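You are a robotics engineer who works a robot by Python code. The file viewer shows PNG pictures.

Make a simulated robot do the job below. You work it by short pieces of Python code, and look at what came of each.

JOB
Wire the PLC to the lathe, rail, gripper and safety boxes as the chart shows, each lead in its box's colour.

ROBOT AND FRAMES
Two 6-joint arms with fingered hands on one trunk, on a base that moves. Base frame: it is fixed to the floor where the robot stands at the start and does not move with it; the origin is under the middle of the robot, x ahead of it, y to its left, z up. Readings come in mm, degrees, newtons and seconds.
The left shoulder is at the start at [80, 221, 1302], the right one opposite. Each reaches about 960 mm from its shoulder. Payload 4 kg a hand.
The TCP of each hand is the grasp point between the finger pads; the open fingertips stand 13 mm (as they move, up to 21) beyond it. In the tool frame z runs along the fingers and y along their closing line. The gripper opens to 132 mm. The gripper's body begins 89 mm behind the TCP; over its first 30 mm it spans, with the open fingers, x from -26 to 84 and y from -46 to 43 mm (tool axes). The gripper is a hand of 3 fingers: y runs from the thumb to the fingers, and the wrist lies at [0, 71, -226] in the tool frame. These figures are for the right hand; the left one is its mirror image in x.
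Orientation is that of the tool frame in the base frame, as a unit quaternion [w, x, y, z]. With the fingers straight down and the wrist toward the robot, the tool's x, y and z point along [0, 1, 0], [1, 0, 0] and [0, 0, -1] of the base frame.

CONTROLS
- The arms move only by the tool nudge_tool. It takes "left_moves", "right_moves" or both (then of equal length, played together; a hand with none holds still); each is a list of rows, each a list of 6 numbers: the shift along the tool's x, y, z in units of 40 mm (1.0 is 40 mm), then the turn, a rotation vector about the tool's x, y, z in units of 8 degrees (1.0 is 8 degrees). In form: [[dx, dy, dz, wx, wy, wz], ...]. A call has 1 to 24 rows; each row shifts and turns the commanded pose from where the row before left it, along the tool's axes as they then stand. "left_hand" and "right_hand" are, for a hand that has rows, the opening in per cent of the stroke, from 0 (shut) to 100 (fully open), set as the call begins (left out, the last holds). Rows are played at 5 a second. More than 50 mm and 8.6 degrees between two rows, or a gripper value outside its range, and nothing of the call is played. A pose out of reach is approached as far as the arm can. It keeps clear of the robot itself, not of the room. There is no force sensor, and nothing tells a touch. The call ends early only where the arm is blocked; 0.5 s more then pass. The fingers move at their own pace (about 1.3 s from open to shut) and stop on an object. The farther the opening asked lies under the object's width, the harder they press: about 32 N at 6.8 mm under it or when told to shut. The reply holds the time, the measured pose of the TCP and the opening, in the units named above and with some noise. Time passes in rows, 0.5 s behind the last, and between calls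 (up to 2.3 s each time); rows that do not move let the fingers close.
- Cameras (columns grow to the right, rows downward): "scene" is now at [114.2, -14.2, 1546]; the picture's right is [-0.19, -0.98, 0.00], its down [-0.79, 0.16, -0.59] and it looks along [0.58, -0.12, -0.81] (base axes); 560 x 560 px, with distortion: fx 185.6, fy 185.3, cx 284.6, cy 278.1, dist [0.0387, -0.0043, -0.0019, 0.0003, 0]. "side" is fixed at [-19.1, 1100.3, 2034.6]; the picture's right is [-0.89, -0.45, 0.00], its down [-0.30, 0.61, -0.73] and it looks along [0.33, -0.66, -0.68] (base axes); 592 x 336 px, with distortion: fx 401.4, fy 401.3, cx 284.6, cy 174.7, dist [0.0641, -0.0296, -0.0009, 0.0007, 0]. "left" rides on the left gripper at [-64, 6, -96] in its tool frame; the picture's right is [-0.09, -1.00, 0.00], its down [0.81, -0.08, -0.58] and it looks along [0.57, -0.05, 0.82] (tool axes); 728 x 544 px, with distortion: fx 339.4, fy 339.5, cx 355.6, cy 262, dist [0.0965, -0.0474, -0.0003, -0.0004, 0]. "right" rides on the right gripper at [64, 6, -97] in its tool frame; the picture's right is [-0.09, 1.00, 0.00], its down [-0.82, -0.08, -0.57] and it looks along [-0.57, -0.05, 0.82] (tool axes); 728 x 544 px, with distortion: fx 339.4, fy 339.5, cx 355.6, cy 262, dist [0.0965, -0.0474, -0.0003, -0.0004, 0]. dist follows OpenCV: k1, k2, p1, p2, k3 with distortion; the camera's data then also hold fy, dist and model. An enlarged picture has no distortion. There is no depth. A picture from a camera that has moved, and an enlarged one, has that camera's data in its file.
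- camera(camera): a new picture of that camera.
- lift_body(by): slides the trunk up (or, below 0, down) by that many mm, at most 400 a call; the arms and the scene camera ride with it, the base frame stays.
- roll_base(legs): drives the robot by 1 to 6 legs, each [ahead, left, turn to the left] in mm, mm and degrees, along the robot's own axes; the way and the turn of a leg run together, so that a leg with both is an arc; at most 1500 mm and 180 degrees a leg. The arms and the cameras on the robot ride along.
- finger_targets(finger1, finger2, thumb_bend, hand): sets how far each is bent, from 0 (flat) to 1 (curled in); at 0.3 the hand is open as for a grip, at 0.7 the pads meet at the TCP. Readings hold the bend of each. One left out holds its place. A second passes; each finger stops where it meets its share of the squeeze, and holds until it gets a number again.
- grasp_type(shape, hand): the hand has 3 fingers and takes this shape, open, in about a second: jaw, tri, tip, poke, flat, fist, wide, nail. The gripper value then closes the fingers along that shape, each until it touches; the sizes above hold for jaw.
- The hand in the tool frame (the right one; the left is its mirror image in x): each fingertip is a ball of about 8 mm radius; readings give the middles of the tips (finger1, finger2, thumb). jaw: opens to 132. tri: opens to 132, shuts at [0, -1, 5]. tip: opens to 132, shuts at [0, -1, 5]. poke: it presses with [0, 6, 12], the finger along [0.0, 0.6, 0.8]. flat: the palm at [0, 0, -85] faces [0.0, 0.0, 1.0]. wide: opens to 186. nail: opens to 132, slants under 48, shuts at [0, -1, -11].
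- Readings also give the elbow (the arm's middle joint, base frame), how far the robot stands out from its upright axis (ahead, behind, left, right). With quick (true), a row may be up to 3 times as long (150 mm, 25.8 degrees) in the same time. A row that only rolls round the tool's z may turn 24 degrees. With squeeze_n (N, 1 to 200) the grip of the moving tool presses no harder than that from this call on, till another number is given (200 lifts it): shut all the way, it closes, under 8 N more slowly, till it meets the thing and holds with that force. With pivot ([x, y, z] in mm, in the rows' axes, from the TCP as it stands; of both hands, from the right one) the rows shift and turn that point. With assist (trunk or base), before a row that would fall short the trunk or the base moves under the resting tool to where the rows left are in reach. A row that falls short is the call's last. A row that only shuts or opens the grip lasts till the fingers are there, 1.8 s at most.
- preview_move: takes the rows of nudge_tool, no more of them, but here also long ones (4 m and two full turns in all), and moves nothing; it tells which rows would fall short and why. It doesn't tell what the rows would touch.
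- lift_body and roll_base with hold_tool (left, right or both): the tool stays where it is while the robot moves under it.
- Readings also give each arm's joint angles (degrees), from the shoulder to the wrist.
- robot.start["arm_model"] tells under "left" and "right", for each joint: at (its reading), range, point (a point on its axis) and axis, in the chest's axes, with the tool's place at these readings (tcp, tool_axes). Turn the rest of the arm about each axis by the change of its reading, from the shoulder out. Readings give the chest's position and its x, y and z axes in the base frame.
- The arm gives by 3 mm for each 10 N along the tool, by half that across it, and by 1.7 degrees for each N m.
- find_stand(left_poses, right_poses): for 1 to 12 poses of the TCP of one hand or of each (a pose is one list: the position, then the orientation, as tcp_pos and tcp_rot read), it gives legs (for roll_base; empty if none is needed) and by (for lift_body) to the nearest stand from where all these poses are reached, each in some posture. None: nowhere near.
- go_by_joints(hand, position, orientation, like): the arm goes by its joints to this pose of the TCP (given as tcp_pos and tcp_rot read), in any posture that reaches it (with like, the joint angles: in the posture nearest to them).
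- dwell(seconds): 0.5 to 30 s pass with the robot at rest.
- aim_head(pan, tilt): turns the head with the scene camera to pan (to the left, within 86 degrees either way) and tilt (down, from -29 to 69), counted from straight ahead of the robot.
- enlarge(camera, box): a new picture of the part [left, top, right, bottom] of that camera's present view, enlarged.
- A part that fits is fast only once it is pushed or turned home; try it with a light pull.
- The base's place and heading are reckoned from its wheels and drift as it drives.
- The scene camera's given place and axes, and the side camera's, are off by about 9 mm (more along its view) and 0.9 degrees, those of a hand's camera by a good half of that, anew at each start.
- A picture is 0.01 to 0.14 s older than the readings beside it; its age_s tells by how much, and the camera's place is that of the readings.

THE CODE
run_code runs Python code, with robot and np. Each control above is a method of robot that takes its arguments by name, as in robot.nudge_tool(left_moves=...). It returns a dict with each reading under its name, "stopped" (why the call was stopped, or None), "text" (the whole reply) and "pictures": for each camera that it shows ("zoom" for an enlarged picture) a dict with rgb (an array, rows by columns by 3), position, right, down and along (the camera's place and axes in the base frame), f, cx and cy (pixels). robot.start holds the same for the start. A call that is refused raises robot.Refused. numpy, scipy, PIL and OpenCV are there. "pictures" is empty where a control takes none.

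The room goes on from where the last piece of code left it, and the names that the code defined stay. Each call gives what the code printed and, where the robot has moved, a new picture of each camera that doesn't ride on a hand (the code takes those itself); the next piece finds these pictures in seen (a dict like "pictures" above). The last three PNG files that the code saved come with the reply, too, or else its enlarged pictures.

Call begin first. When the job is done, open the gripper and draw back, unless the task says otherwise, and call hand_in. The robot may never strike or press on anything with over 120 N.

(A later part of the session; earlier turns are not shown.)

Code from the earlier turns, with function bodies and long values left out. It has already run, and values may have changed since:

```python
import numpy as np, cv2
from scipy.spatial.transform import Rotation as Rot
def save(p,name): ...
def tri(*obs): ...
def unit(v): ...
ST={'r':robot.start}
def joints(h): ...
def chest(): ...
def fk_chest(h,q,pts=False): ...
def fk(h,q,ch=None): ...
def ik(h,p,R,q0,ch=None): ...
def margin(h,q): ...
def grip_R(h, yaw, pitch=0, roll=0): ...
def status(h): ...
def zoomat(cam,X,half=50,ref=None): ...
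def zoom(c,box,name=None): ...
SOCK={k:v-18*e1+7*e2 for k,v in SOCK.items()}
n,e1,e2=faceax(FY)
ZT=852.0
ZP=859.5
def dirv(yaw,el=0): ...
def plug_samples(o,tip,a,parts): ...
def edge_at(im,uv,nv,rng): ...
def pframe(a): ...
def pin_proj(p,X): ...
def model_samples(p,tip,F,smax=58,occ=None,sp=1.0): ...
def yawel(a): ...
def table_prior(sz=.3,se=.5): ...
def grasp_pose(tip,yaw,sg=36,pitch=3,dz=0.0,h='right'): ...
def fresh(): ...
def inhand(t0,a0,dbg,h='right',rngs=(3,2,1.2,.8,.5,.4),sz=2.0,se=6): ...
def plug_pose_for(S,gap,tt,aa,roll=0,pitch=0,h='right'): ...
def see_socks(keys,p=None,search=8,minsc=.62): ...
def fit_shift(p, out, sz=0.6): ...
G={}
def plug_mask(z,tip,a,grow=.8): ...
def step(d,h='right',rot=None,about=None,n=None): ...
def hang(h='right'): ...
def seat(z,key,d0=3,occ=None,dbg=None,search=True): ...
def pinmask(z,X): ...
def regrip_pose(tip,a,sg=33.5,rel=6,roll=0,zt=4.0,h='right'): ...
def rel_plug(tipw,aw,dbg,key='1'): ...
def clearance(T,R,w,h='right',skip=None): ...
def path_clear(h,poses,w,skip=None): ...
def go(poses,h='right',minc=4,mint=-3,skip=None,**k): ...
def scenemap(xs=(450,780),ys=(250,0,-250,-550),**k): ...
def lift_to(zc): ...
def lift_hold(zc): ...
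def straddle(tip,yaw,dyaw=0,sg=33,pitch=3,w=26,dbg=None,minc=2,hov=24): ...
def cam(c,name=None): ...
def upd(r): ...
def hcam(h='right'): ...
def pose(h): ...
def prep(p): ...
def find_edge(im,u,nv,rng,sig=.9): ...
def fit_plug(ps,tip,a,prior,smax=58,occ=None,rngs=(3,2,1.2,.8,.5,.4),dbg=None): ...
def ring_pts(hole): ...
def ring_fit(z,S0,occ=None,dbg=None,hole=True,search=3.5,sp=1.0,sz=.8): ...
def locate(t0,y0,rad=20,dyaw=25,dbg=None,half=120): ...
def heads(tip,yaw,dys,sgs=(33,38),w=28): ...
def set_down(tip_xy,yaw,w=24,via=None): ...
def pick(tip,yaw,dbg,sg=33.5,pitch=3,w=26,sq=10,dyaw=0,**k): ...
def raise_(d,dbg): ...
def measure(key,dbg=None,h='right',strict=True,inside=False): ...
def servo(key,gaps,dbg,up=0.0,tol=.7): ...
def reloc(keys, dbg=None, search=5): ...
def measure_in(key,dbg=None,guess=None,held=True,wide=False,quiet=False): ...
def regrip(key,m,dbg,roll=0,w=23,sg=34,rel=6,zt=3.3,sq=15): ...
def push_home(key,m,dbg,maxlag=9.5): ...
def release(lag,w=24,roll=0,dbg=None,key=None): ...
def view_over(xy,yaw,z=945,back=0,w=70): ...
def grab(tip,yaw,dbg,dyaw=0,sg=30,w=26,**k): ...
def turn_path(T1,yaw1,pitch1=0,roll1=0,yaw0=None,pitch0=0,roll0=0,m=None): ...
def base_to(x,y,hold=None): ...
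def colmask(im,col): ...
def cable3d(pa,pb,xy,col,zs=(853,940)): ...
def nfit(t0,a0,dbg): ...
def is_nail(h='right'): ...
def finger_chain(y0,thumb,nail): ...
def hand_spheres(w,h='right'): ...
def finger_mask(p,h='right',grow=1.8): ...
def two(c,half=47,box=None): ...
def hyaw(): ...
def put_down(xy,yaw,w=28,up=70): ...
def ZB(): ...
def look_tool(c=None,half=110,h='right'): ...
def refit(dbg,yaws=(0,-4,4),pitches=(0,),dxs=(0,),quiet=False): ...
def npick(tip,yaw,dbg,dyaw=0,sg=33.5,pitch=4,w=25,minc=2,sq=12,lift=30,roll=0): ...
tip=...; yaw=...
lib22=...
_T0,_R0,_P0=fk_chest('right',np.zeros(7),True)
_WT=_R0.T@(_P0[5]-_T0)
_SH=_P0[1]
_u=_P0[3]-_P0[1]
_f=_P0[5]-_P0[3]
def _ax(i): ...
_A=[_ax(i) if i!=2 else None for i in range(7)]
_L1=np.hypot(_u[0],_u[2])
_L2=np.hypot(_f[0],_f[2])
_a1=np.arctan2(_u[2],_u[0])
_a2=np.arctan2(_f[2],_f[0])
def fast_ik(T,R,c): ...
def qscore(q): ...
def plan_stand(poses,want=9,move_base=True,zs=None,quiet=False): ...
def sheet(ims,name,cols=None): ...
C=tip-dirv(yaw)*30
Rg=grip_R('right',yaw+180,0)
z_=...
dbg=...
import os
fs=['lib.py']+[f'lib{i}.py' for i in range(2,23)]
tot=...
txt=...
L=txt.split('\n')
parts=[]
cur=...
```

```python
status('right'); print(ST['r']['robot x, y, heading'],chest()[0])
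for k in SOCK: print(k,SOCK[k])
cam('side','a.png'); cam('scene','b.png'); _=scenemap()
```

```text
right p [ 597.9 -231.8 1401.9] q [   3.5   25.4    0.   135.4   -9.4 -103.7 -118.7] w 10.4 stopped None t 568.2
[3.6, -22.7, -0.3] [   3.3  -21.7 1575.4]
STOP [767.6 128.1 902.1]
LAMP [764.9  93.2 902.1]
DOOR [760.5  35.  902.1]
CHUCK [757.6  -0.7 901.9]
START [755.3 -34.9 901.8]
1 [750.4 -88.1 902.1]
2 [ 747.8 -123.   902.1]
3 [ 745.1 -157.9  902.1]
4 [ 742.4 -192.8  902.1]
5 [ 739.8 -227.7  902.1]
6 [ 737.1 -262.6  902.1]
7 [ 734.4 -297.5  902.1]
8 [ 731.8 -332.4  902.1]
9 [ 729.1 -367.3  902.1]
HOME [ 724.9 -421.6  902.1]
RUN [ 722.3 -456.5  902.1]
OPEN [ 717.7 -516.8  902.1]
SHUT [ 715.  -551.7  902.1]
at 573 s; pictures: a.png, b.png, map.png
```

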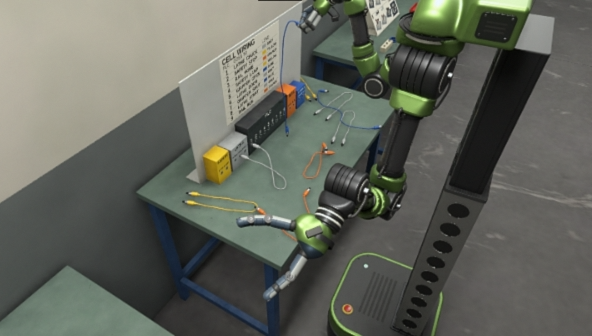

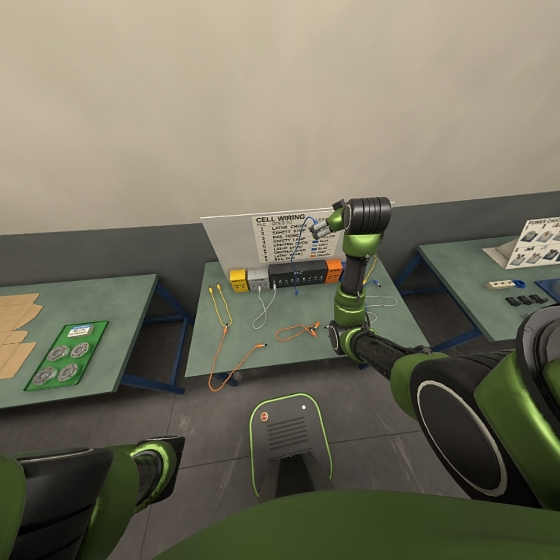

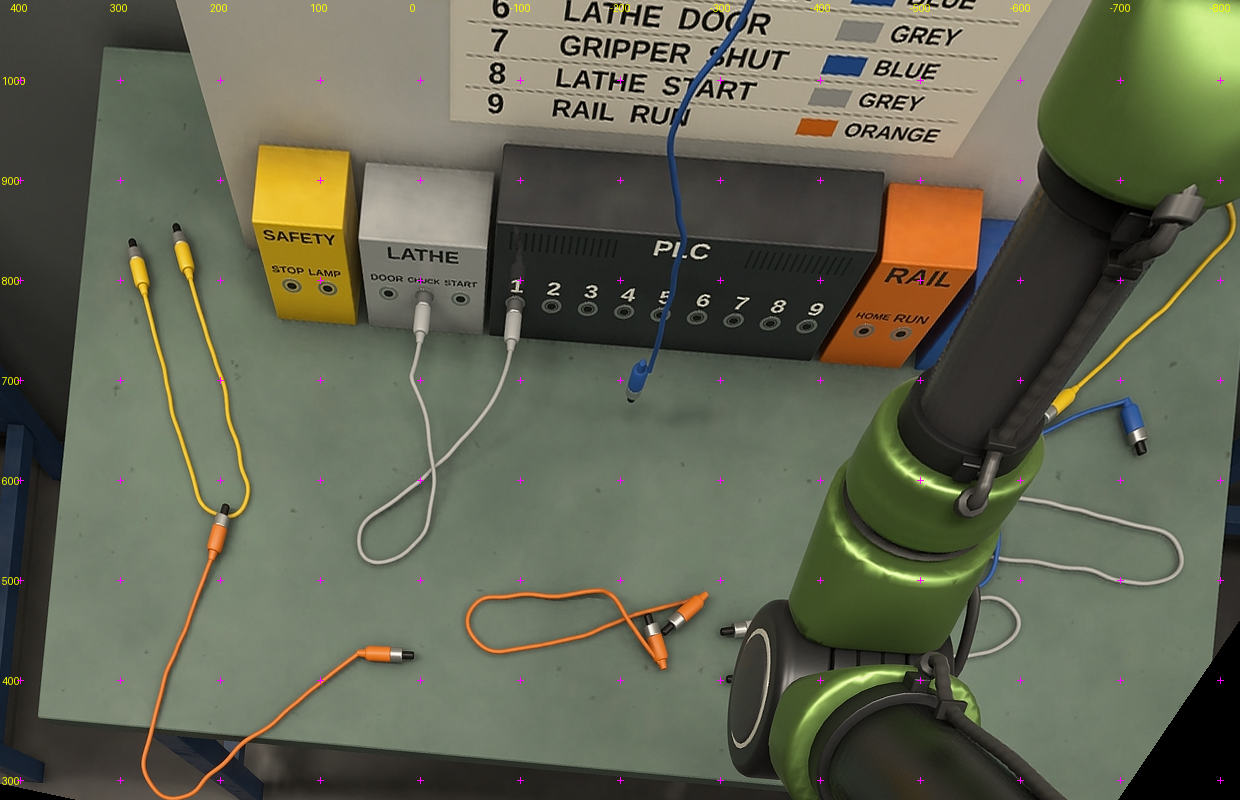

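```python
T,R=pose('right'); c=chest()[0]
P=[(np.array([585,-100,1402.]),grip_R('right',45,45)),(np.array([545,10,1402.]),grip_R('right',58,45)),(np.array([490,85,1402.]),grip_R('right',70,45))]
for p_,R_ in P: q=fast_ik(p_,R_,c); print(q.round(),qscore(q))
go(P,step=18,astep=4); upd(robot.dwell(seconds=2))
sheet([zoom('side',[150,0,450,260]),zoomat('scene',[520,130,1050],110)],'a.png')
```

```text
[ -13.   26.    0.  134.  -16. -103. -116.] 7.917210723973443
[ -26.   26.    0.  133.  -15. -103. -116.] 8.441709545860084
[ -35.   26.    0.  134.  -13. -103. -117.] 8.083428891013726
right at [ 489.2   84.3 1401.3] err [-0.8 -0.7 -0.7] ang 0.16 q [ -35.   26.    0.  134.  -13. -103. -118.] w 10.6
at 582 s; pictures: scene, side, a.png
```

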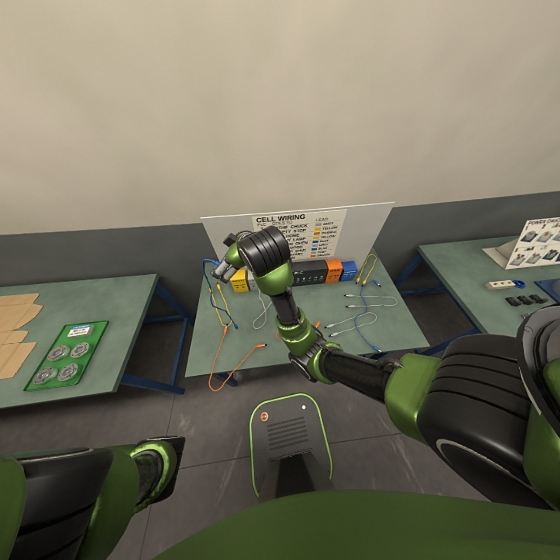

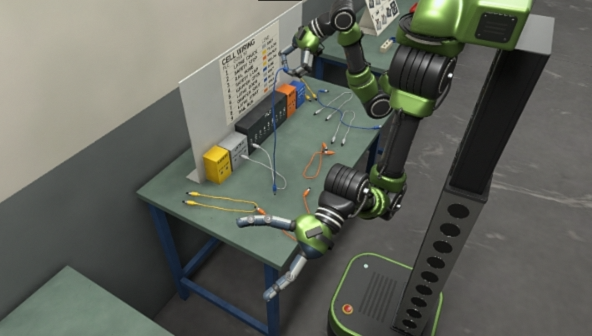

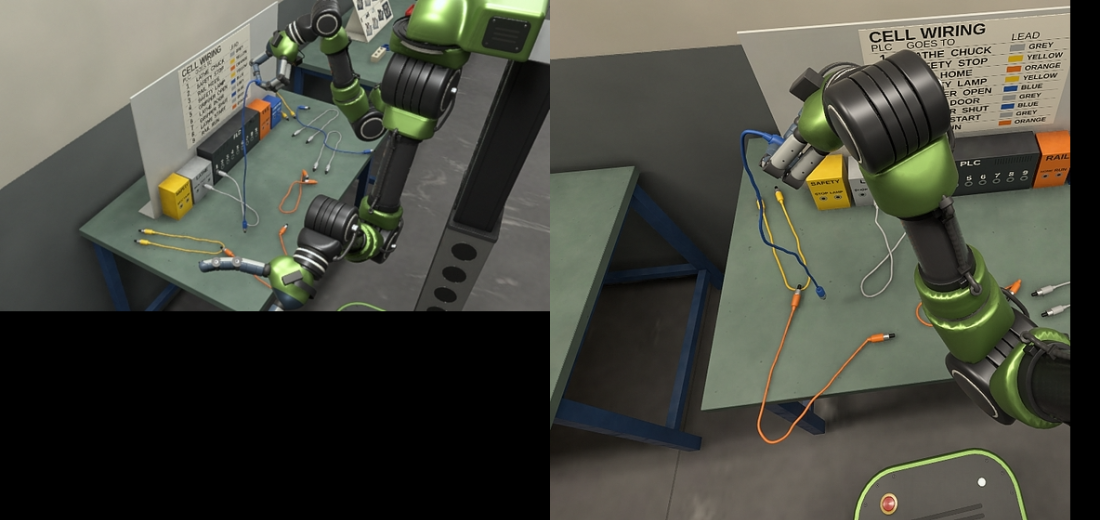

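```python
print(tri((seen['scene'],(237,327)),(seen['side'],(274.5,191))))
a=zoom('side',[225,40,335,210]); b=zoomat('scene',[500,130,1000],50)
save(a,'a.png'); save(b,'b.png')
```

```text
(array([512.4, 125. , 919.6]), [1.6, 1.6])
at 582 s; pictures: a.png, b.png
```

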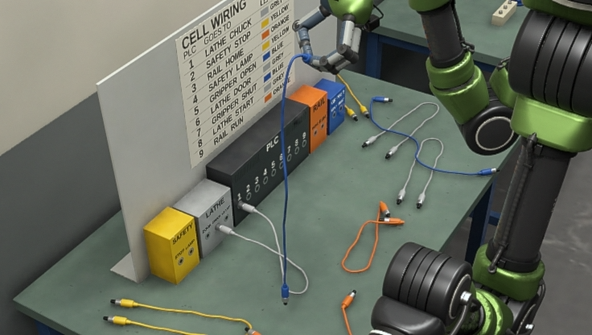

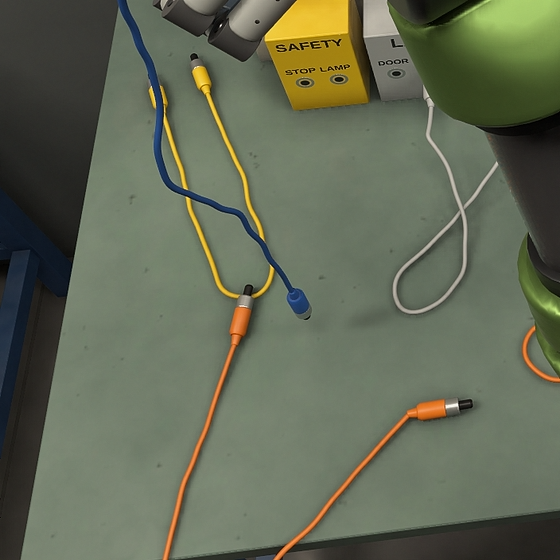

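```python
P=[(np.array([465,62,1365.]),grip_R('right',70,42)),(np.array([458,105,1315.]),grip_R('right',74,36)),(np.array([450,165,1240.]),grip_R('right',80,28)),(np.array([440,220,1150.]),grip_R('right',85,20))]
for p_,R_ in P: q=fast_ik(p_,R_,c); print(q.round(),qscore(q))
go(P,step=14,astep=4); upd(robot.dwell(seconds=1))
a=zoom('side',[200,110,340,270]); b=zoomat('scene',[480,150,930],55); sheet([a,b],'a.png')
```

```text
[ -35.   19.    0.  138.  -14. -102. -119.] 5.457500895112685
[ -41.   17.    0.  130.  -17.  -98. -120.] 10.204211484628905
[ -48.   18.    0.  116.  -21.  -90. -120.] 18.67419287618242
[ -54.   20.    0.   98.  -25.  -81. -118.] 22.88887111137845
right at [ 439.4  219.  1149.1] err [-0.6 -1.  -0.9] ang 0.33 q [ -55.   19.    0.   99.  -25.  -81. -118.] w 10.4
at 588 s; pictures: scene, side, a.png
```

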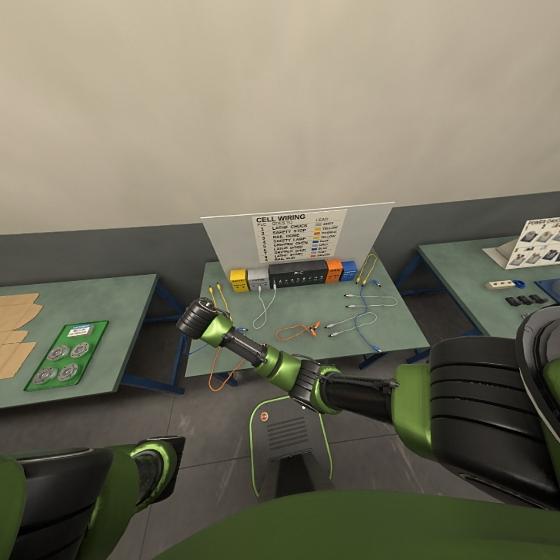

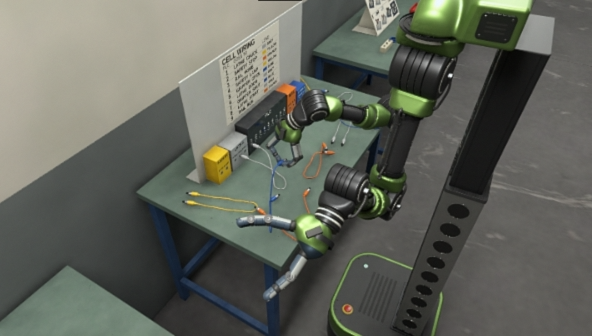

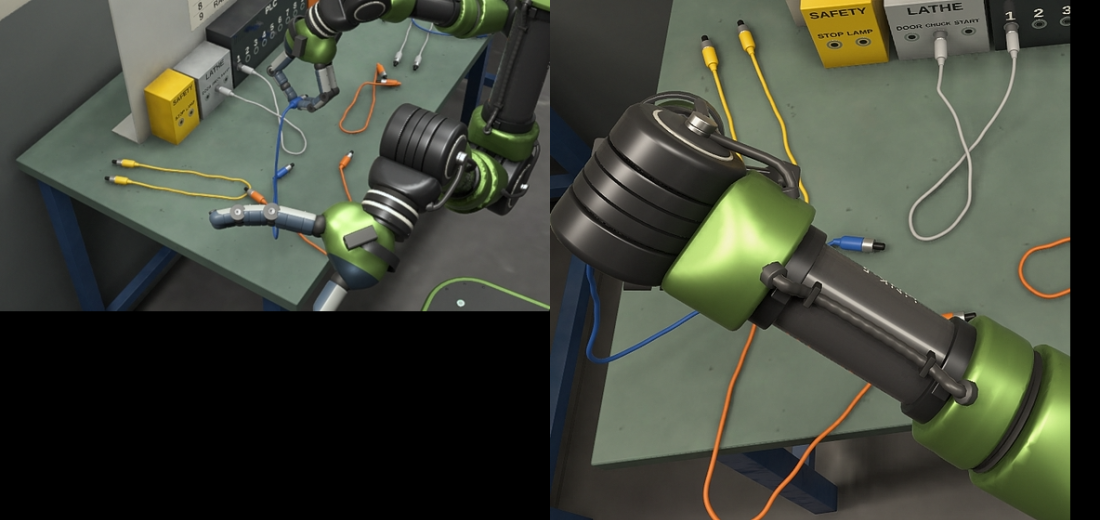

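```python
P=[(np.array([437,200,1050.]),grip_R('right',87,12)),(np.array([437,150,950.]),grip_R('right',88,4)),(np.array([440,125,875.]),grip_R('right',88,0))]
for p_,R_ in P: q=fast_ik(p_,R_,c); print(q.round(),qscore(q))
go(P,step=14,astep=4); upd(robot.dwell(seconds=1))
a=zoom('side',[200,130,340,290]); b=zoomat('scene',[480,180,880],55); h=hcam(); sheet([a,b,h['rgb'][::-1,::-1]],'a.png',2)
```

```text
[ -55.   17.    0.   86.  -29.  -73. -117.] 22.683254635192817
[ -53.   15.    0.   73.  -33.  -64. -115.] 23.47490762273155
[ -52.   18.    0.   56.  -39.  -55. -108.] 17.0999195287559
right at [438.9 127.  875.1] err [-1.1  2.   0.1] ang 0.30 q [ -52.   18.    0.   57.  -39.  -56. -109.] w 10.5
at 594 s; pictures: scene, side, a.png
```

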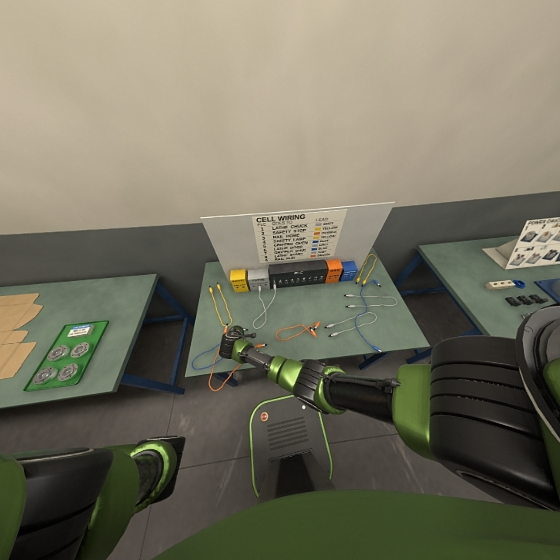

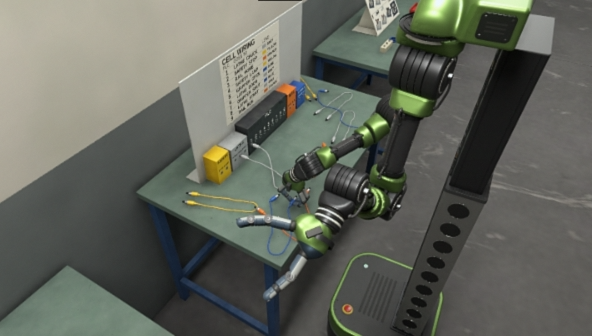

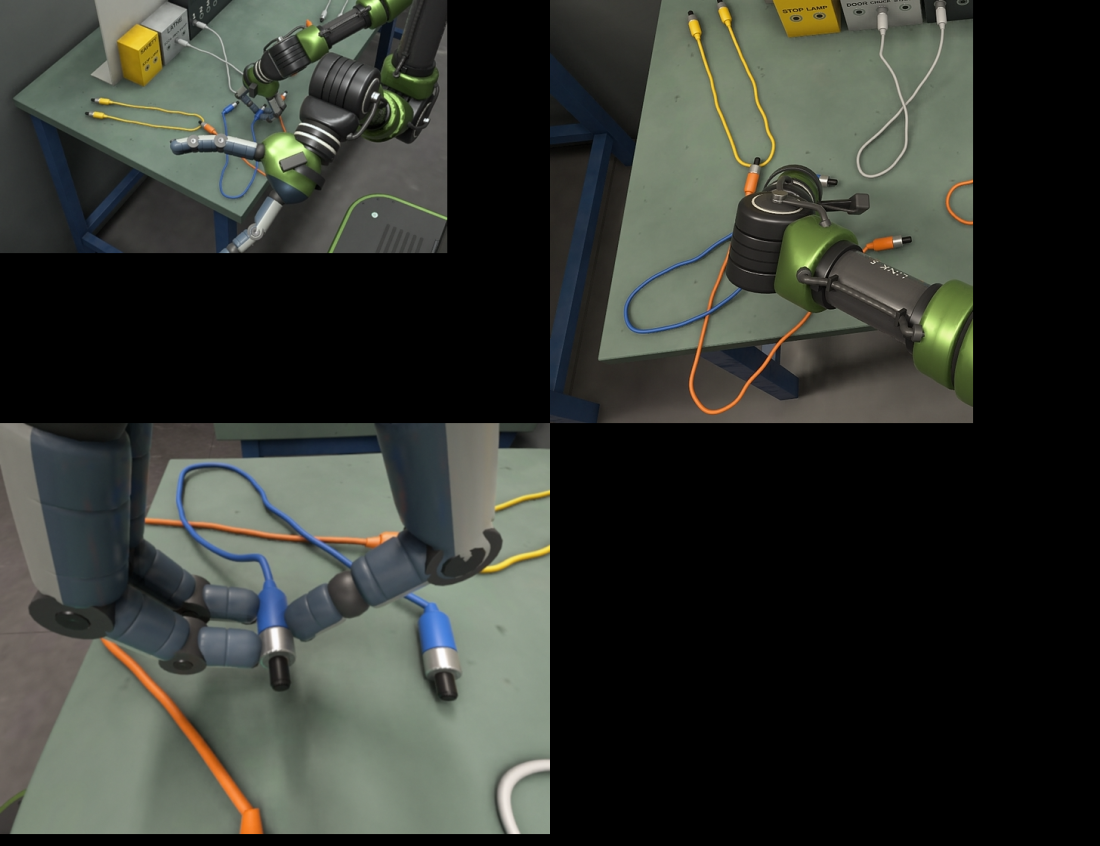

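```python
put_down((445,125),88,w=26,up=90)
fresh(); save(hcam()['rgb'][::-1,::-1],'a.png')
# plan the pick of the yellow lead's right plug
tipY=np.array([852,240,ZP]); 
for dy in (0,):
    R=grip_R('right',17,4); T=tipY-dirv(17)*34; T[2]=849
    print(clearance(T,R,25))
Pi,Ri=plug_pose_for(SOCK['STOP'],18,np.array([-34,0,-13.]),unit([-1,0,-.07]),0)
print(plan_stand([(T,R),(T+[0,0,80],R),(Pi,Ri),(Pi+n*28,Ri),(Pi-n*60,Ri)]))
```

```text
right w 25.6 bend [0.68, 0.67, 0.48] tips [[12.6, 21.1, -10.8], [-11.9, 20.9, -11.2], [-0.2, -21.6, -12.0]]
{'box': 17.583197737993203, 'board': -3.7103116183237432, 'table': -0.8638731320714896, 'plug': 172.6124762192569}
stand [   3.6  -22.7 1573.7  -99. ]
(3.6, -22.7, np.float64(1573.7), -99)
at 601 s; pictures: scene, side, a.png
```

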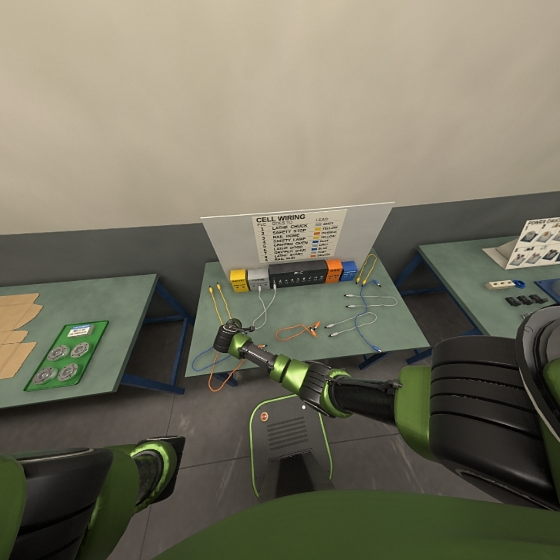

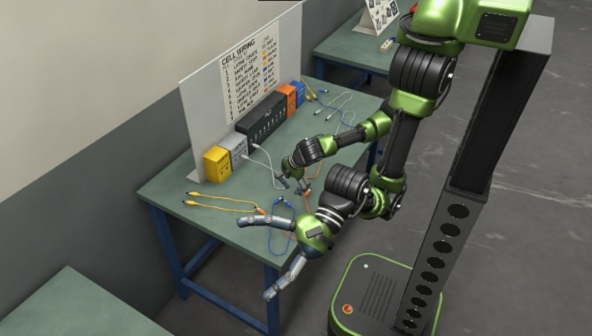

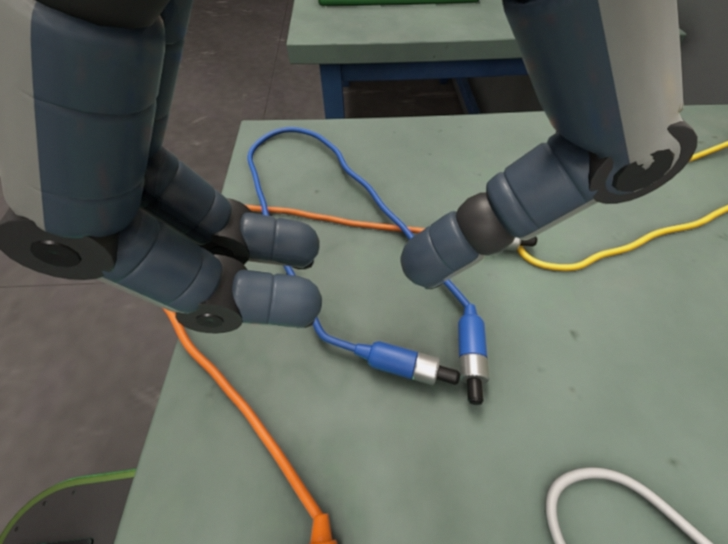

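```python
print(_L1,_L2,_SH)
for nm,tp,yw in (('R',(852,240),17),('L',(838,285),15)):
  for pit in (4,10):
    R=grip_R('right',yw,pit); T=np.array([*tp,849.])-dirv(yw)*34
    print(nm,pit,clearance(T,R,25))
    for b in ((70,280),(70,150),(20,400)):
        for z in (1250,1300,1380,1450):
            q=fast_ik(T,R,np.array([b[0],b[1],z])); print('  ',b,z,None if q is None else (q.round(),round(qscore(q),1)))
a=zoom('side',[160,120,280,240]); b=zoomat('scene',[800,220,880],25); save(a,'a.png'); save(b,'b.png')
```

```text
376.92810637864335 344.113249295638 [  76.2 -222.2    0.1]
R 4 {'box': 17.583197737993203, 'board': -3.7103116183237432, 'table': -0.8638731320714896, 'plug': 172.6124762192569}
   (70, 280) 1250 (array([-20.,  57.,   0.,  39., -40., -93., -89.]), np.float64(9.2))
   (70, 280) 1300 (array([-20.,  59.,   0.,  25., -40., -85., -82.]), np.float64(3.3))
   (70, 280) 1380 None
   (70, 280) 1450 None
   (70, 150) 1250 None
   (70, 150) 1300 None
   (70, 150) 1380 None
   (70, 150) 1450 None
   (20, 400) 1250 (array([-10.,  66.,   0.,  21., -40., -80., -91.]), np.float64(1.2))
   (20, 400) 1300 None
   (20, 400) 1380 None
   (20, 400) 1450 None
R 10 {'box': 15.766029434821746, 'board': 0.9336189834066175, 'table': -2.25089284886883, 'plug': 169.46605327104285}
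   (70, 280) 1250 (array([-20.,  50.,   0.,  51., -41., -93., -88.]), np.float64(14.8))
   (70, 280) 1300 (array([-20.,  50.,   0.,  43., -41., -87., -83.]), np.float64(11.3))
   (70, 280) 1380 None
   (70, 280) 1450 None
   (70, 150) 1250 None
   (70, 150) 1300 None
   (70, 150) 1380 None
   (70, 150) 1450 None
   (20, 400) 1250 (array([ -9.,  55.,   0.,  42., -39., -83., -94.]), np.float64(10.6))
   (20, 400) 1300 (array([ -9.,  56.,   0.,  31., -40., -75., -88.]), np.float64(5.7))
   (20, 400) 1380 None
   (20, 400) 1450 None
L 4 {'box': 61.93328581212808, 'board': 24.795278668477295, 'table': -0.8638731320714896, 'plug': 210.71348379479153}
   (70, 280) 1250 (array([-24.,  59.,   0.,  34., -40., -95., -82.]), np.float64(7.0))
   (70, 280) 1300 None
   (70, 280) 1380 None
   (70, 280) 1450 None
   (70, 150) 1250 None
   (70, 150) 1300 None
   (70, 150) 1380 None
   (70, 150) 1450 None
   (20, 400) 1250 (array([-14.,  64.,   0.,  25., -40., -85., -88.]), np.float64(3.0))
   (20, 400) 1300 None
   (20, 400) 1380 None
   (20, 400) 1450 None
L 10 {'box': 60.279295319510425, 'board': 27.52914946027599, 'table': -2.25089284886883, 'plug': 208.2928225122576}
   (70, 280) 1250 (array([-25.,  52.,   0.,  48., -41., -96., -83.]), np.float64(13.3))
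   (70, 280) 1300 (array([-25.,  52.,   0.,  39., -41., -90., -77.]), np.float64(9.4))
   (70, 280) 1380 None
   (70, 280) 1450 None
   (70, 150) 1250 None
   (70, 150) 1300 None
   (70, 150) 1380 None
   (70, 150) 1450 None
   (20, 400) 1250 (array([-13.,  54.,   0.,  43., -40., -87., -90.]), np.float64(11.3))
   (20, 400) 1300 (array([-13.,  55.,   0.,  33., -40., -80., -84.]), np.float64(6.7))
   (20, 400) 1380 None
   (20, 400) 1450 None
at 601 s; pictures: a.png, b.png
```

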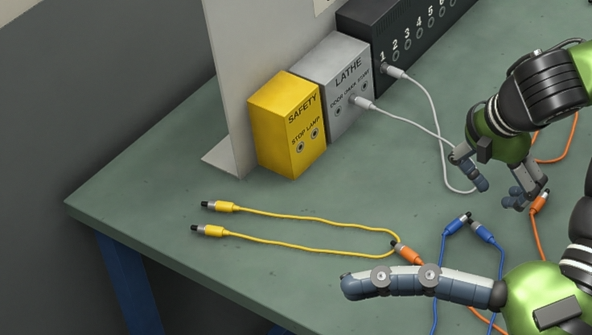

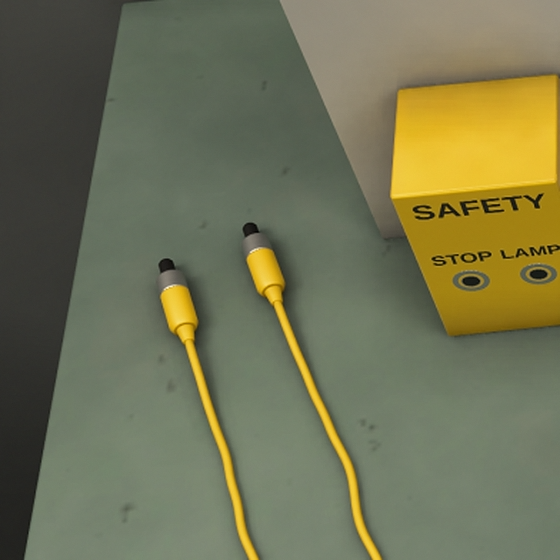

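```python
src='''
def elbow_clear(q,c=None):
    ch=chest() if c is None else (np.array(c,float),np.eye(3)); T,R,P=fk('right',q,ch); E,W=P[3],P[5]; worst=999
    for f,r in ((0,85),(.33,65),(.66,55)):
        X=E+(W-E)*f; dx=(332+.075*X[1])-X[0]; dz=X[2]-ZT
        worst=min(worst,(np.hypot(max(dx,0),max(dz,0)) if max(dx,dz)>0 else max(dx,dz))-r)
    return worst
def checkpath(h,poses,step=40,astep=8,minm=1.5,verbose=False):
    p,R=pose(h); q=joints(h); worst=999
    for p1,R1 in poses:
        p1=np.array(p1,float); rv=Rot.from_matrix(R.T@R1).as_rotvec()
        n=max(1,int(np.ceil(max(np.linalg.norm(p1-p)/step,np.degrees(np.linalg.norm(rv))/astep))))
        for i in range(1,n+1):
            q,e=ik(h,p+(p1-p)*i/n,R@Rot.from_rotvec(rv*i/n).as_matrix(),q)
            worst=min(worst,margin(h,q))
            if verbose: print(q,round(e,1))
            if e>1: print('path fails at',p+(p1-p)*i/n,q,round(e,1)); return False
            if h=='right' and elbow_clear(q)<25: print('elbow near bench',p+(p1-p)*i/n,q); return False
        p,R=p1,R1
    if worst<minm: print('low margin',worst,q)
    return worst>=minm
def bxy(): return np.array(ST['r']['robot x, y, heading'][:2],float)
def scores(P,c=None):
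    c=chest()[0] if c is None else np.array(c,float)
    for p_,R_ in P:
        q=fast_ik(np.array(p_,float),R_,c); print(np.round(p_),None if q is None else (q.round(),round(qscore(q),1),round(elbow_clear(q,c))))
def hview(): return hcam()['rgb'][::-1,::-1]
'''
open('lib23.py','w').write(src); exec(src)
P=[(np.array([480,60,1050.]),grip_R('right',65,10)),(np.array([600,-100,1260.]),grip_R('right',15,20))]
scores(P)
R=grip_R('right',15,5); T=np.array([838,285,849.])-dirv(15)*34
scores([(T,R),(T+[0,0,30],R),(T+[-60,-20,100],R),(np.array([670,210,965.]),grip_R('right',15,20))],[72,290,1280])
print(ST['r']['left_tcp_pos'],ST['r'].get('left_elbow'),[k for k in ST['r'] if 'elbow' in k or 'stand' in k])
```

```text
[ 480.   60. 1050.] (array([ -43.,    9.,    0.,   97.,  -33.,  -82., -111.]), np.float64(28.6), 310)
[ 600. -100. 1260.] (array([ -24.,   26.,    0.,  109.,  -48., -114., -102.]), np.float64(1.3), 322)
[805. 276. 849.] (array([-24.,  56.,   0.,  35., -40., -93., -81.]), np.float64(7.4), 168)
[805. 276. 879.] (array([-24.,  56.,   0.,  40., -41., -97., -84.]), np.float64(10.1), 165)
[745. 256. 949.] (array([ -24.,   45.,    0.,   73.,  -45., -113.,  -99.]), np.float64(1.7), 108)
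[670. 210. 965.] (array([ -24.,   26.,    0.,  109.,  -47., -113., -102.]), np.float64(1.5), 25)
[242.2, 710.9, 1383.9] [94.4, 269.9, 1205.9] ['left_elbow', 'right_elbow', 'stands out']
at 601 s; pictures: none, as the robot has not moved
```

```python
P=[(np.array([480,60,1050.]),grip_R('right',65,10)),(np.array([600,-30,1170.]),grip_R('right',35,18)),(np.array([680,-57,1240.]),grip_R('right',15,22))]
scores(P); go(P)
base_to(70,290); lift_to(1290); fresh(); status('right'); print(chest()[0])
save(hview(),'a.png')
```

```text
[ 480.   60. 1050.] (array([ -43.,    9.,    0.,   97.,  -33.,  -82., -111.]), np.float64(28.6), 310)
[ 600.  -30. 1170.] (array([ -28.,   21.,    0.,  100.,  -38.,  -97., -103.]), np.float64(18.1), 311)
[ 680.  -57. 1240.] (array([ -25.,   35.,    0.,   89.,  -45., -105.,  -92.]), np.float64(10.3), 353)
right at [ 683.6  -58.  1241.1] err [ 3.6 -1.   1.1] ang 0.44 q [ -25.   35.    0.   89.  -44. -105.  -92.] w 25.7
base [66.9, 294.0, -0.5] None
right p [750.5 255.6 956.8] q [ -24.9   35.2    0.    89.1  -44.4 -104.8  -91.8] w 25.7 stopped None t 612.6
[  70.5  294.2 1291.2]
at 613 s; pictures: scene, side, a.png
```

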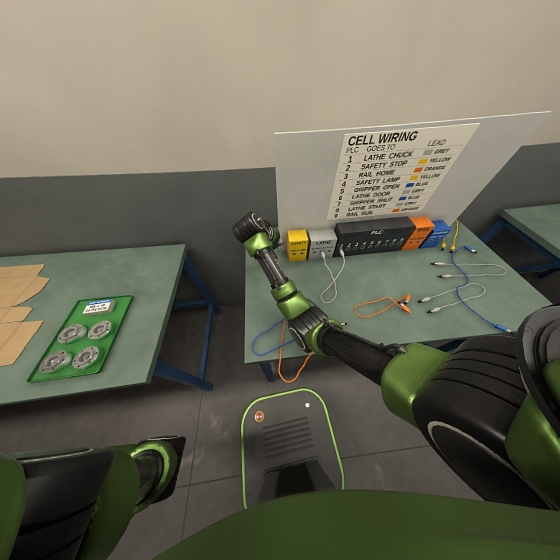

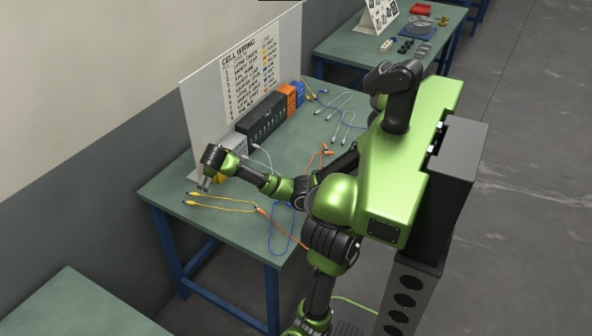

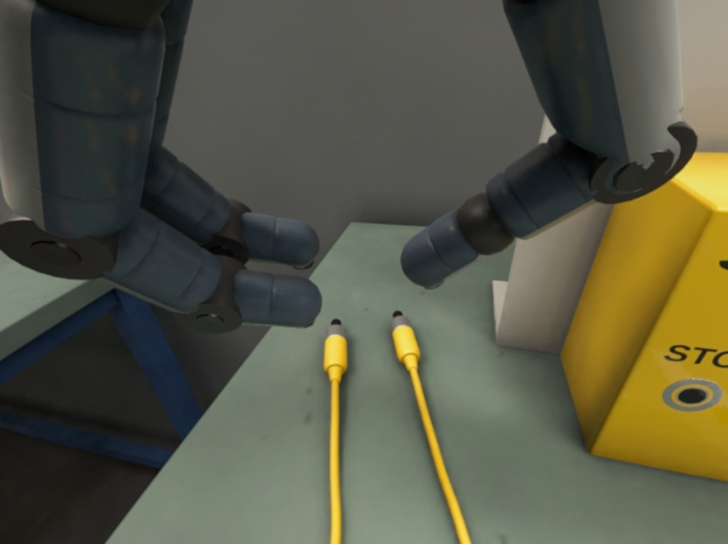

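```python
dbg=[]
go((np.array([790,272,925.]),grip_R('right',15,6)),quiet=True); fresh()
tA,yA=locate((838,285),15,dbg=dbg); tB,yB=locate((852,240),19,dbg=dbg)
npick(tA,yA,dbg,sg=33.8,pitch=5)
sheet(dbg,'a.png',2)
```

```text
plug [844.1 299.9 859.2] yaw 14.7 sc 1.80 inl 0.89 gap -63.8
plug [861.7 256.1 859.6] yaw 16.3 sc 0.98 inl 0.57 gap -84.7
path fails at [812.  292.7 847.2] [-24.8  66.5   0.   12.1 -40.4 -83.3 -72. ] 3.1
Traceback (most recent call last):
  File "code122", line 4, in <module>
    npick(tA,yA,dbg,sg=33.8,pitch=5)
    ~~~~~^^^^^^^^^^^^^^^^^^^^^^^^^^^
RuntimeError: path not reachable
at 618 s; pictures: scene, side, 1140_zoom.png, 1145_zoom.png, 1150_zoom.png
```

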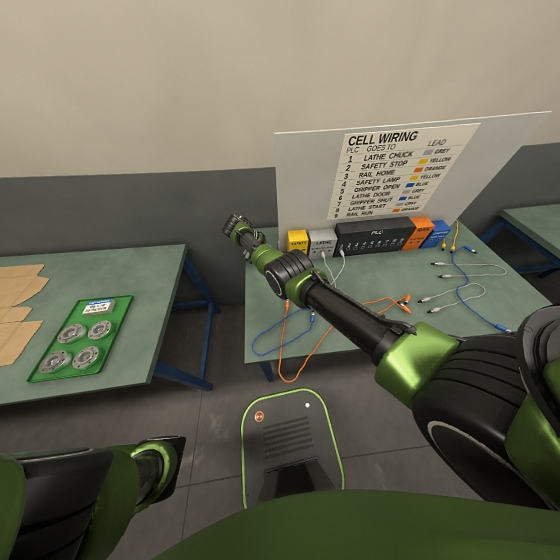

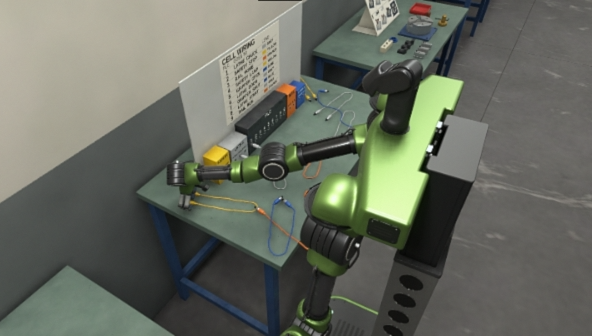

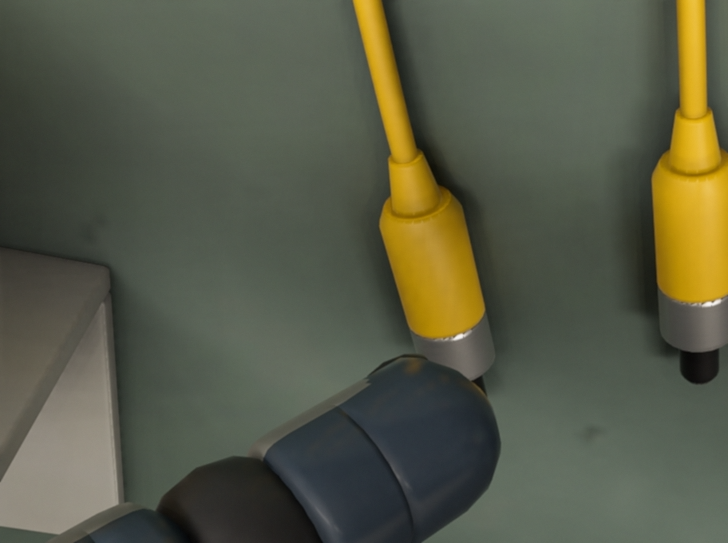

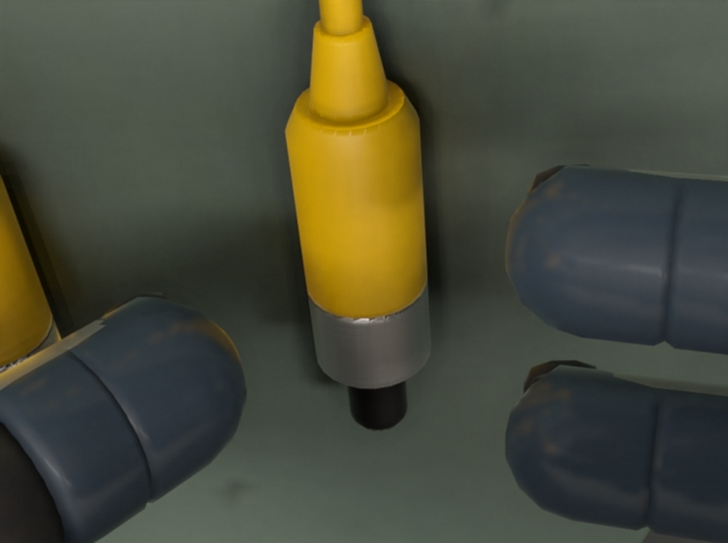

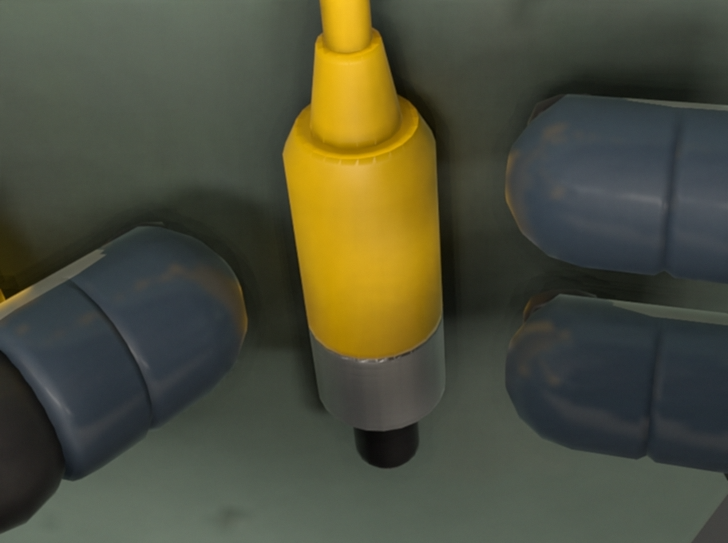

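```python
T,R=pose('right'); go((T+[-4,-2,75],R),mint=-5,quiet=True); lift_to(1245); fresh(); status('right')
dbg=[]; tA,yA=locate(tA,yA,rad=8,dyaw=8,dbg=None)
npick(tA,yA,dbg,sg=33.8,pitch=5)
status('right'); sheet(dbg,'a.png',2)
```

```text
right p [805.4 292.3 883.8] q [ -25.    58.2    0.    43.3  -40.9 -101.   -86.8] w 25.5 stopped None t 621.5
plug [842.8 300.  858.6] yaw 14.7 sc 1.53 inl 0.89 gap -62.5
in hand: tip [-34.3   0.2  -7.4] axis [-0.  -9.5] yaw 0.4 pitch 3.5 inl 0.99 w 11.2
right p [812.1 290.9 877.7] q [-24.7  59.8   0.   39.  -40.7 -98.9 -85.3] w 11.2 stopped None t 629.6
at 630 s; pictures: scene, side, a.png
```

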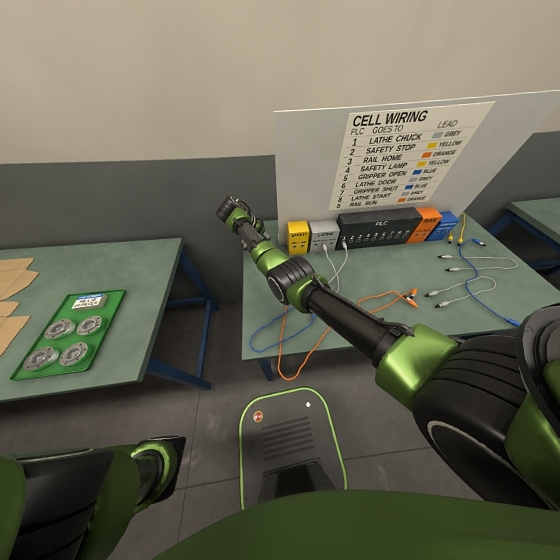

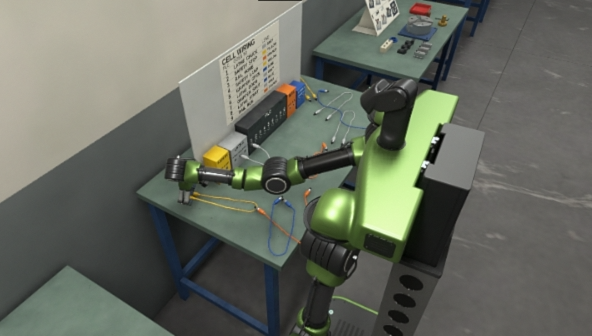

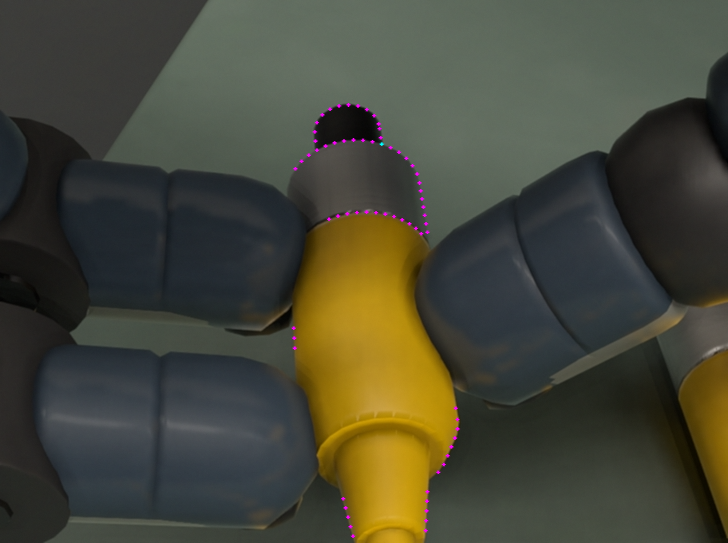

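```python
T,R=pose('right'); go((np.array([790,275,890.]),grip_R('right',15,8)),quiet=True)
lift_to(1400); fresh()
P=[(np.array([720,240,1060.]),grip_R('right',15,22))]; scores(P); go(P,step=15)
lift_to(1560); fresh(); status('right')
sheet(two([680,230,950],60),'a.png')
```

```text
[ 720.  240. 1060.] (array([ -24.,   30.,    0.,   97.,  -45., -107.,  -94.]), np.float64(8.5), 157)
right at [ 719.   239.6 1061.6] err [-1.  -0.4  1.6] ang 0.35 q [ -25.   30.    0.   97.  -45. -107.  -94.] w 10.1
right p [ 720.1  240.1 1223.6] q [ -25.    30.7    0.    96.8  -45.5 -107.3  -94.5] w 10.1 stopped None t 638.4
at 638 s; pictures: scene, side, a.png
```

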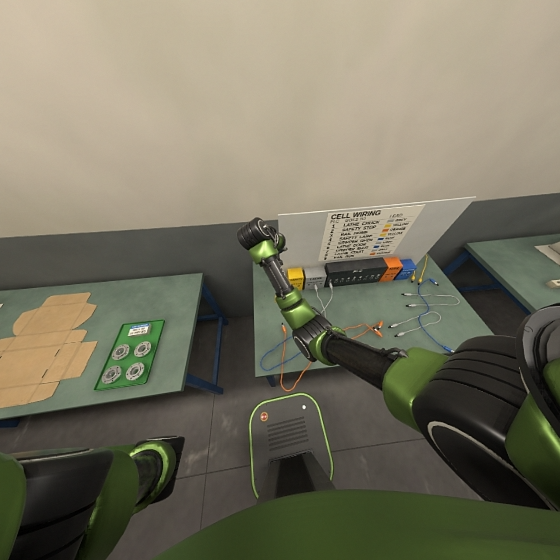

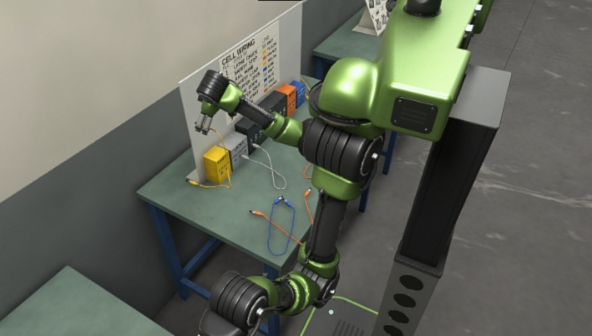

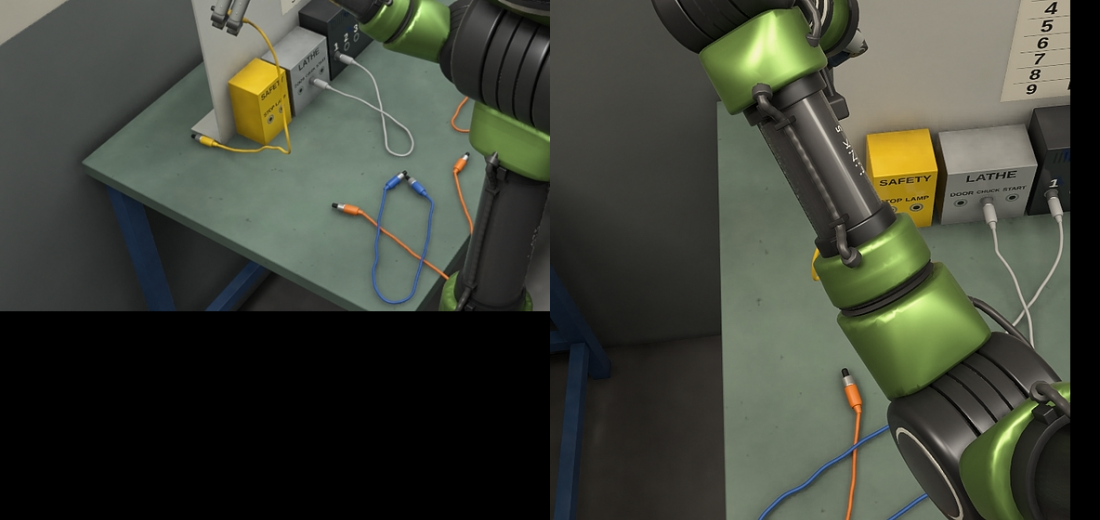

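```python
base_to(-110,300); fresh()
P=[(np.array([490,235,1224.]),grip_R('right',15,26))]; scores(P); go(P,step=12); fresh()
sheet(two([680,230,900],50)+[hview()],'a.png',2)
```

```text
base [-105.0, 298.3, 0.0] None
[ 490.  235. 1224.] (array([ -26.,   21.,    0.,  112.,  -47., -109.,  -95.]), np.float64(6.4), 343)
right at [ 489.2  234.9 1224.7] err [-0.8 -0.1  0.7] ang 0.14 q [ -27.   21.    0.  112.  -48. -109.  -95.] w 10.1
at 643 s; pictures: scene, side, a.png
```

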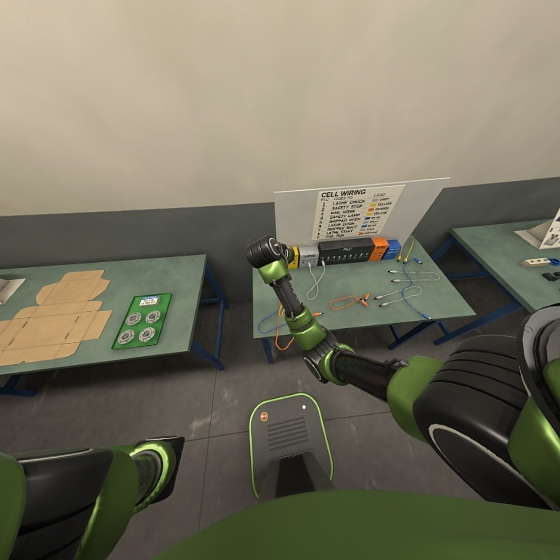

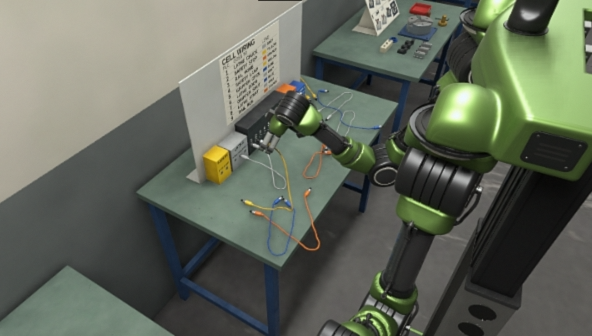

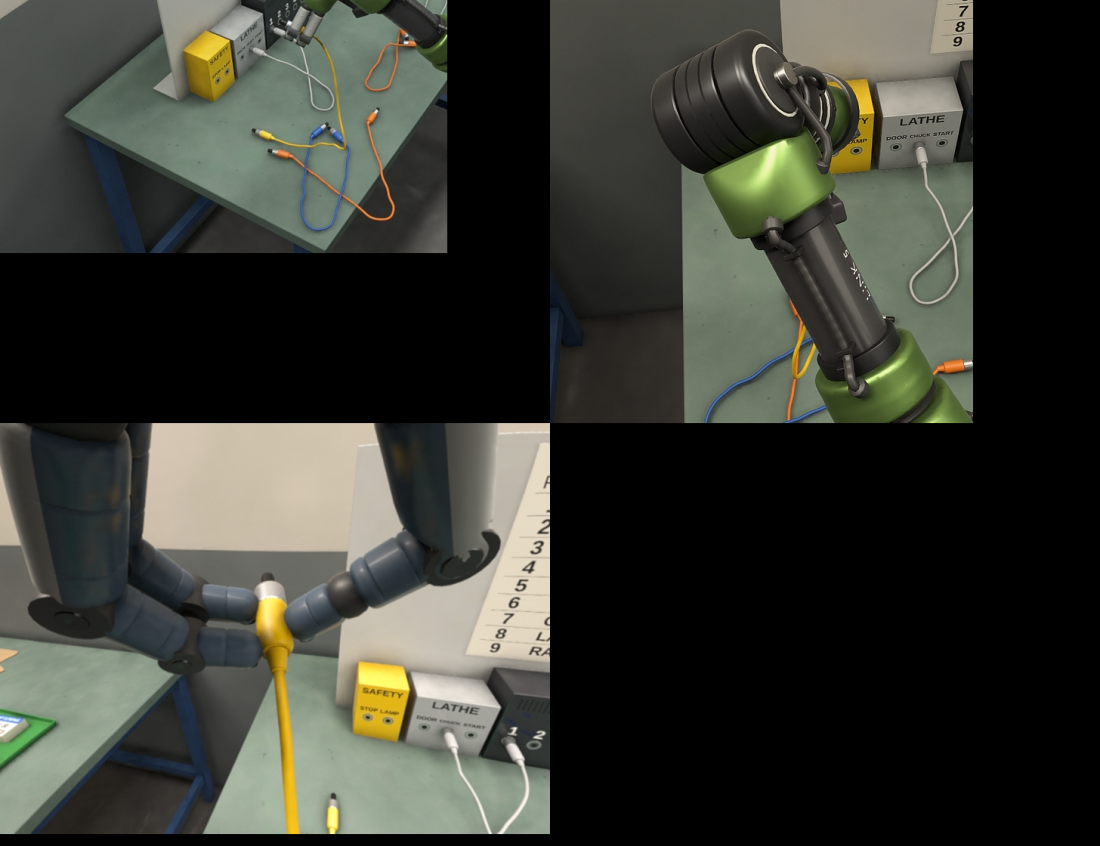

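```python
P=[(np.array([470,170,1080.]),grip_R('right',8,14)),(np.array([470,135,950.]),grip_R('right',0,6))]; scores(P); go(P,step=16); fresh()
ims=two([600,180,900],50)
Pi,Ri=plug_pose_for(SOCK['STOP'],18,G['tt'],G['aa'],0)
print(Pi,plan_stand([(Pi,Ri),(Pi+n*28,Ri),(Pi-n*60+[0,0,30],Ri)]))
sheet(ims+[hview()],'a.png',2)
```

```text
[ 470.  170. 1080.] (array([ -20.,   14.,    0.,   98.,  -43., -104.,  -87.]), np.float64(11.4), 345)
[470. 135. 950.] (array([-15.,  17.,   0.,  73., -40., -95., -75.]), np.float64(19.7), 280)
right at [472.  136.7 949.4] err [ 2.   1.7 -0.6] ang 0.17 q [-15.  17.   0.  73. -40. -95. -74.] w 10.1
stand [  70.   298.3 1480.     9.7]
[716.  132.  892.6] (70, 298.3, 1480, np.float64(9.709265980845672))
at 649 s; pictures: scene, side, a.png
```

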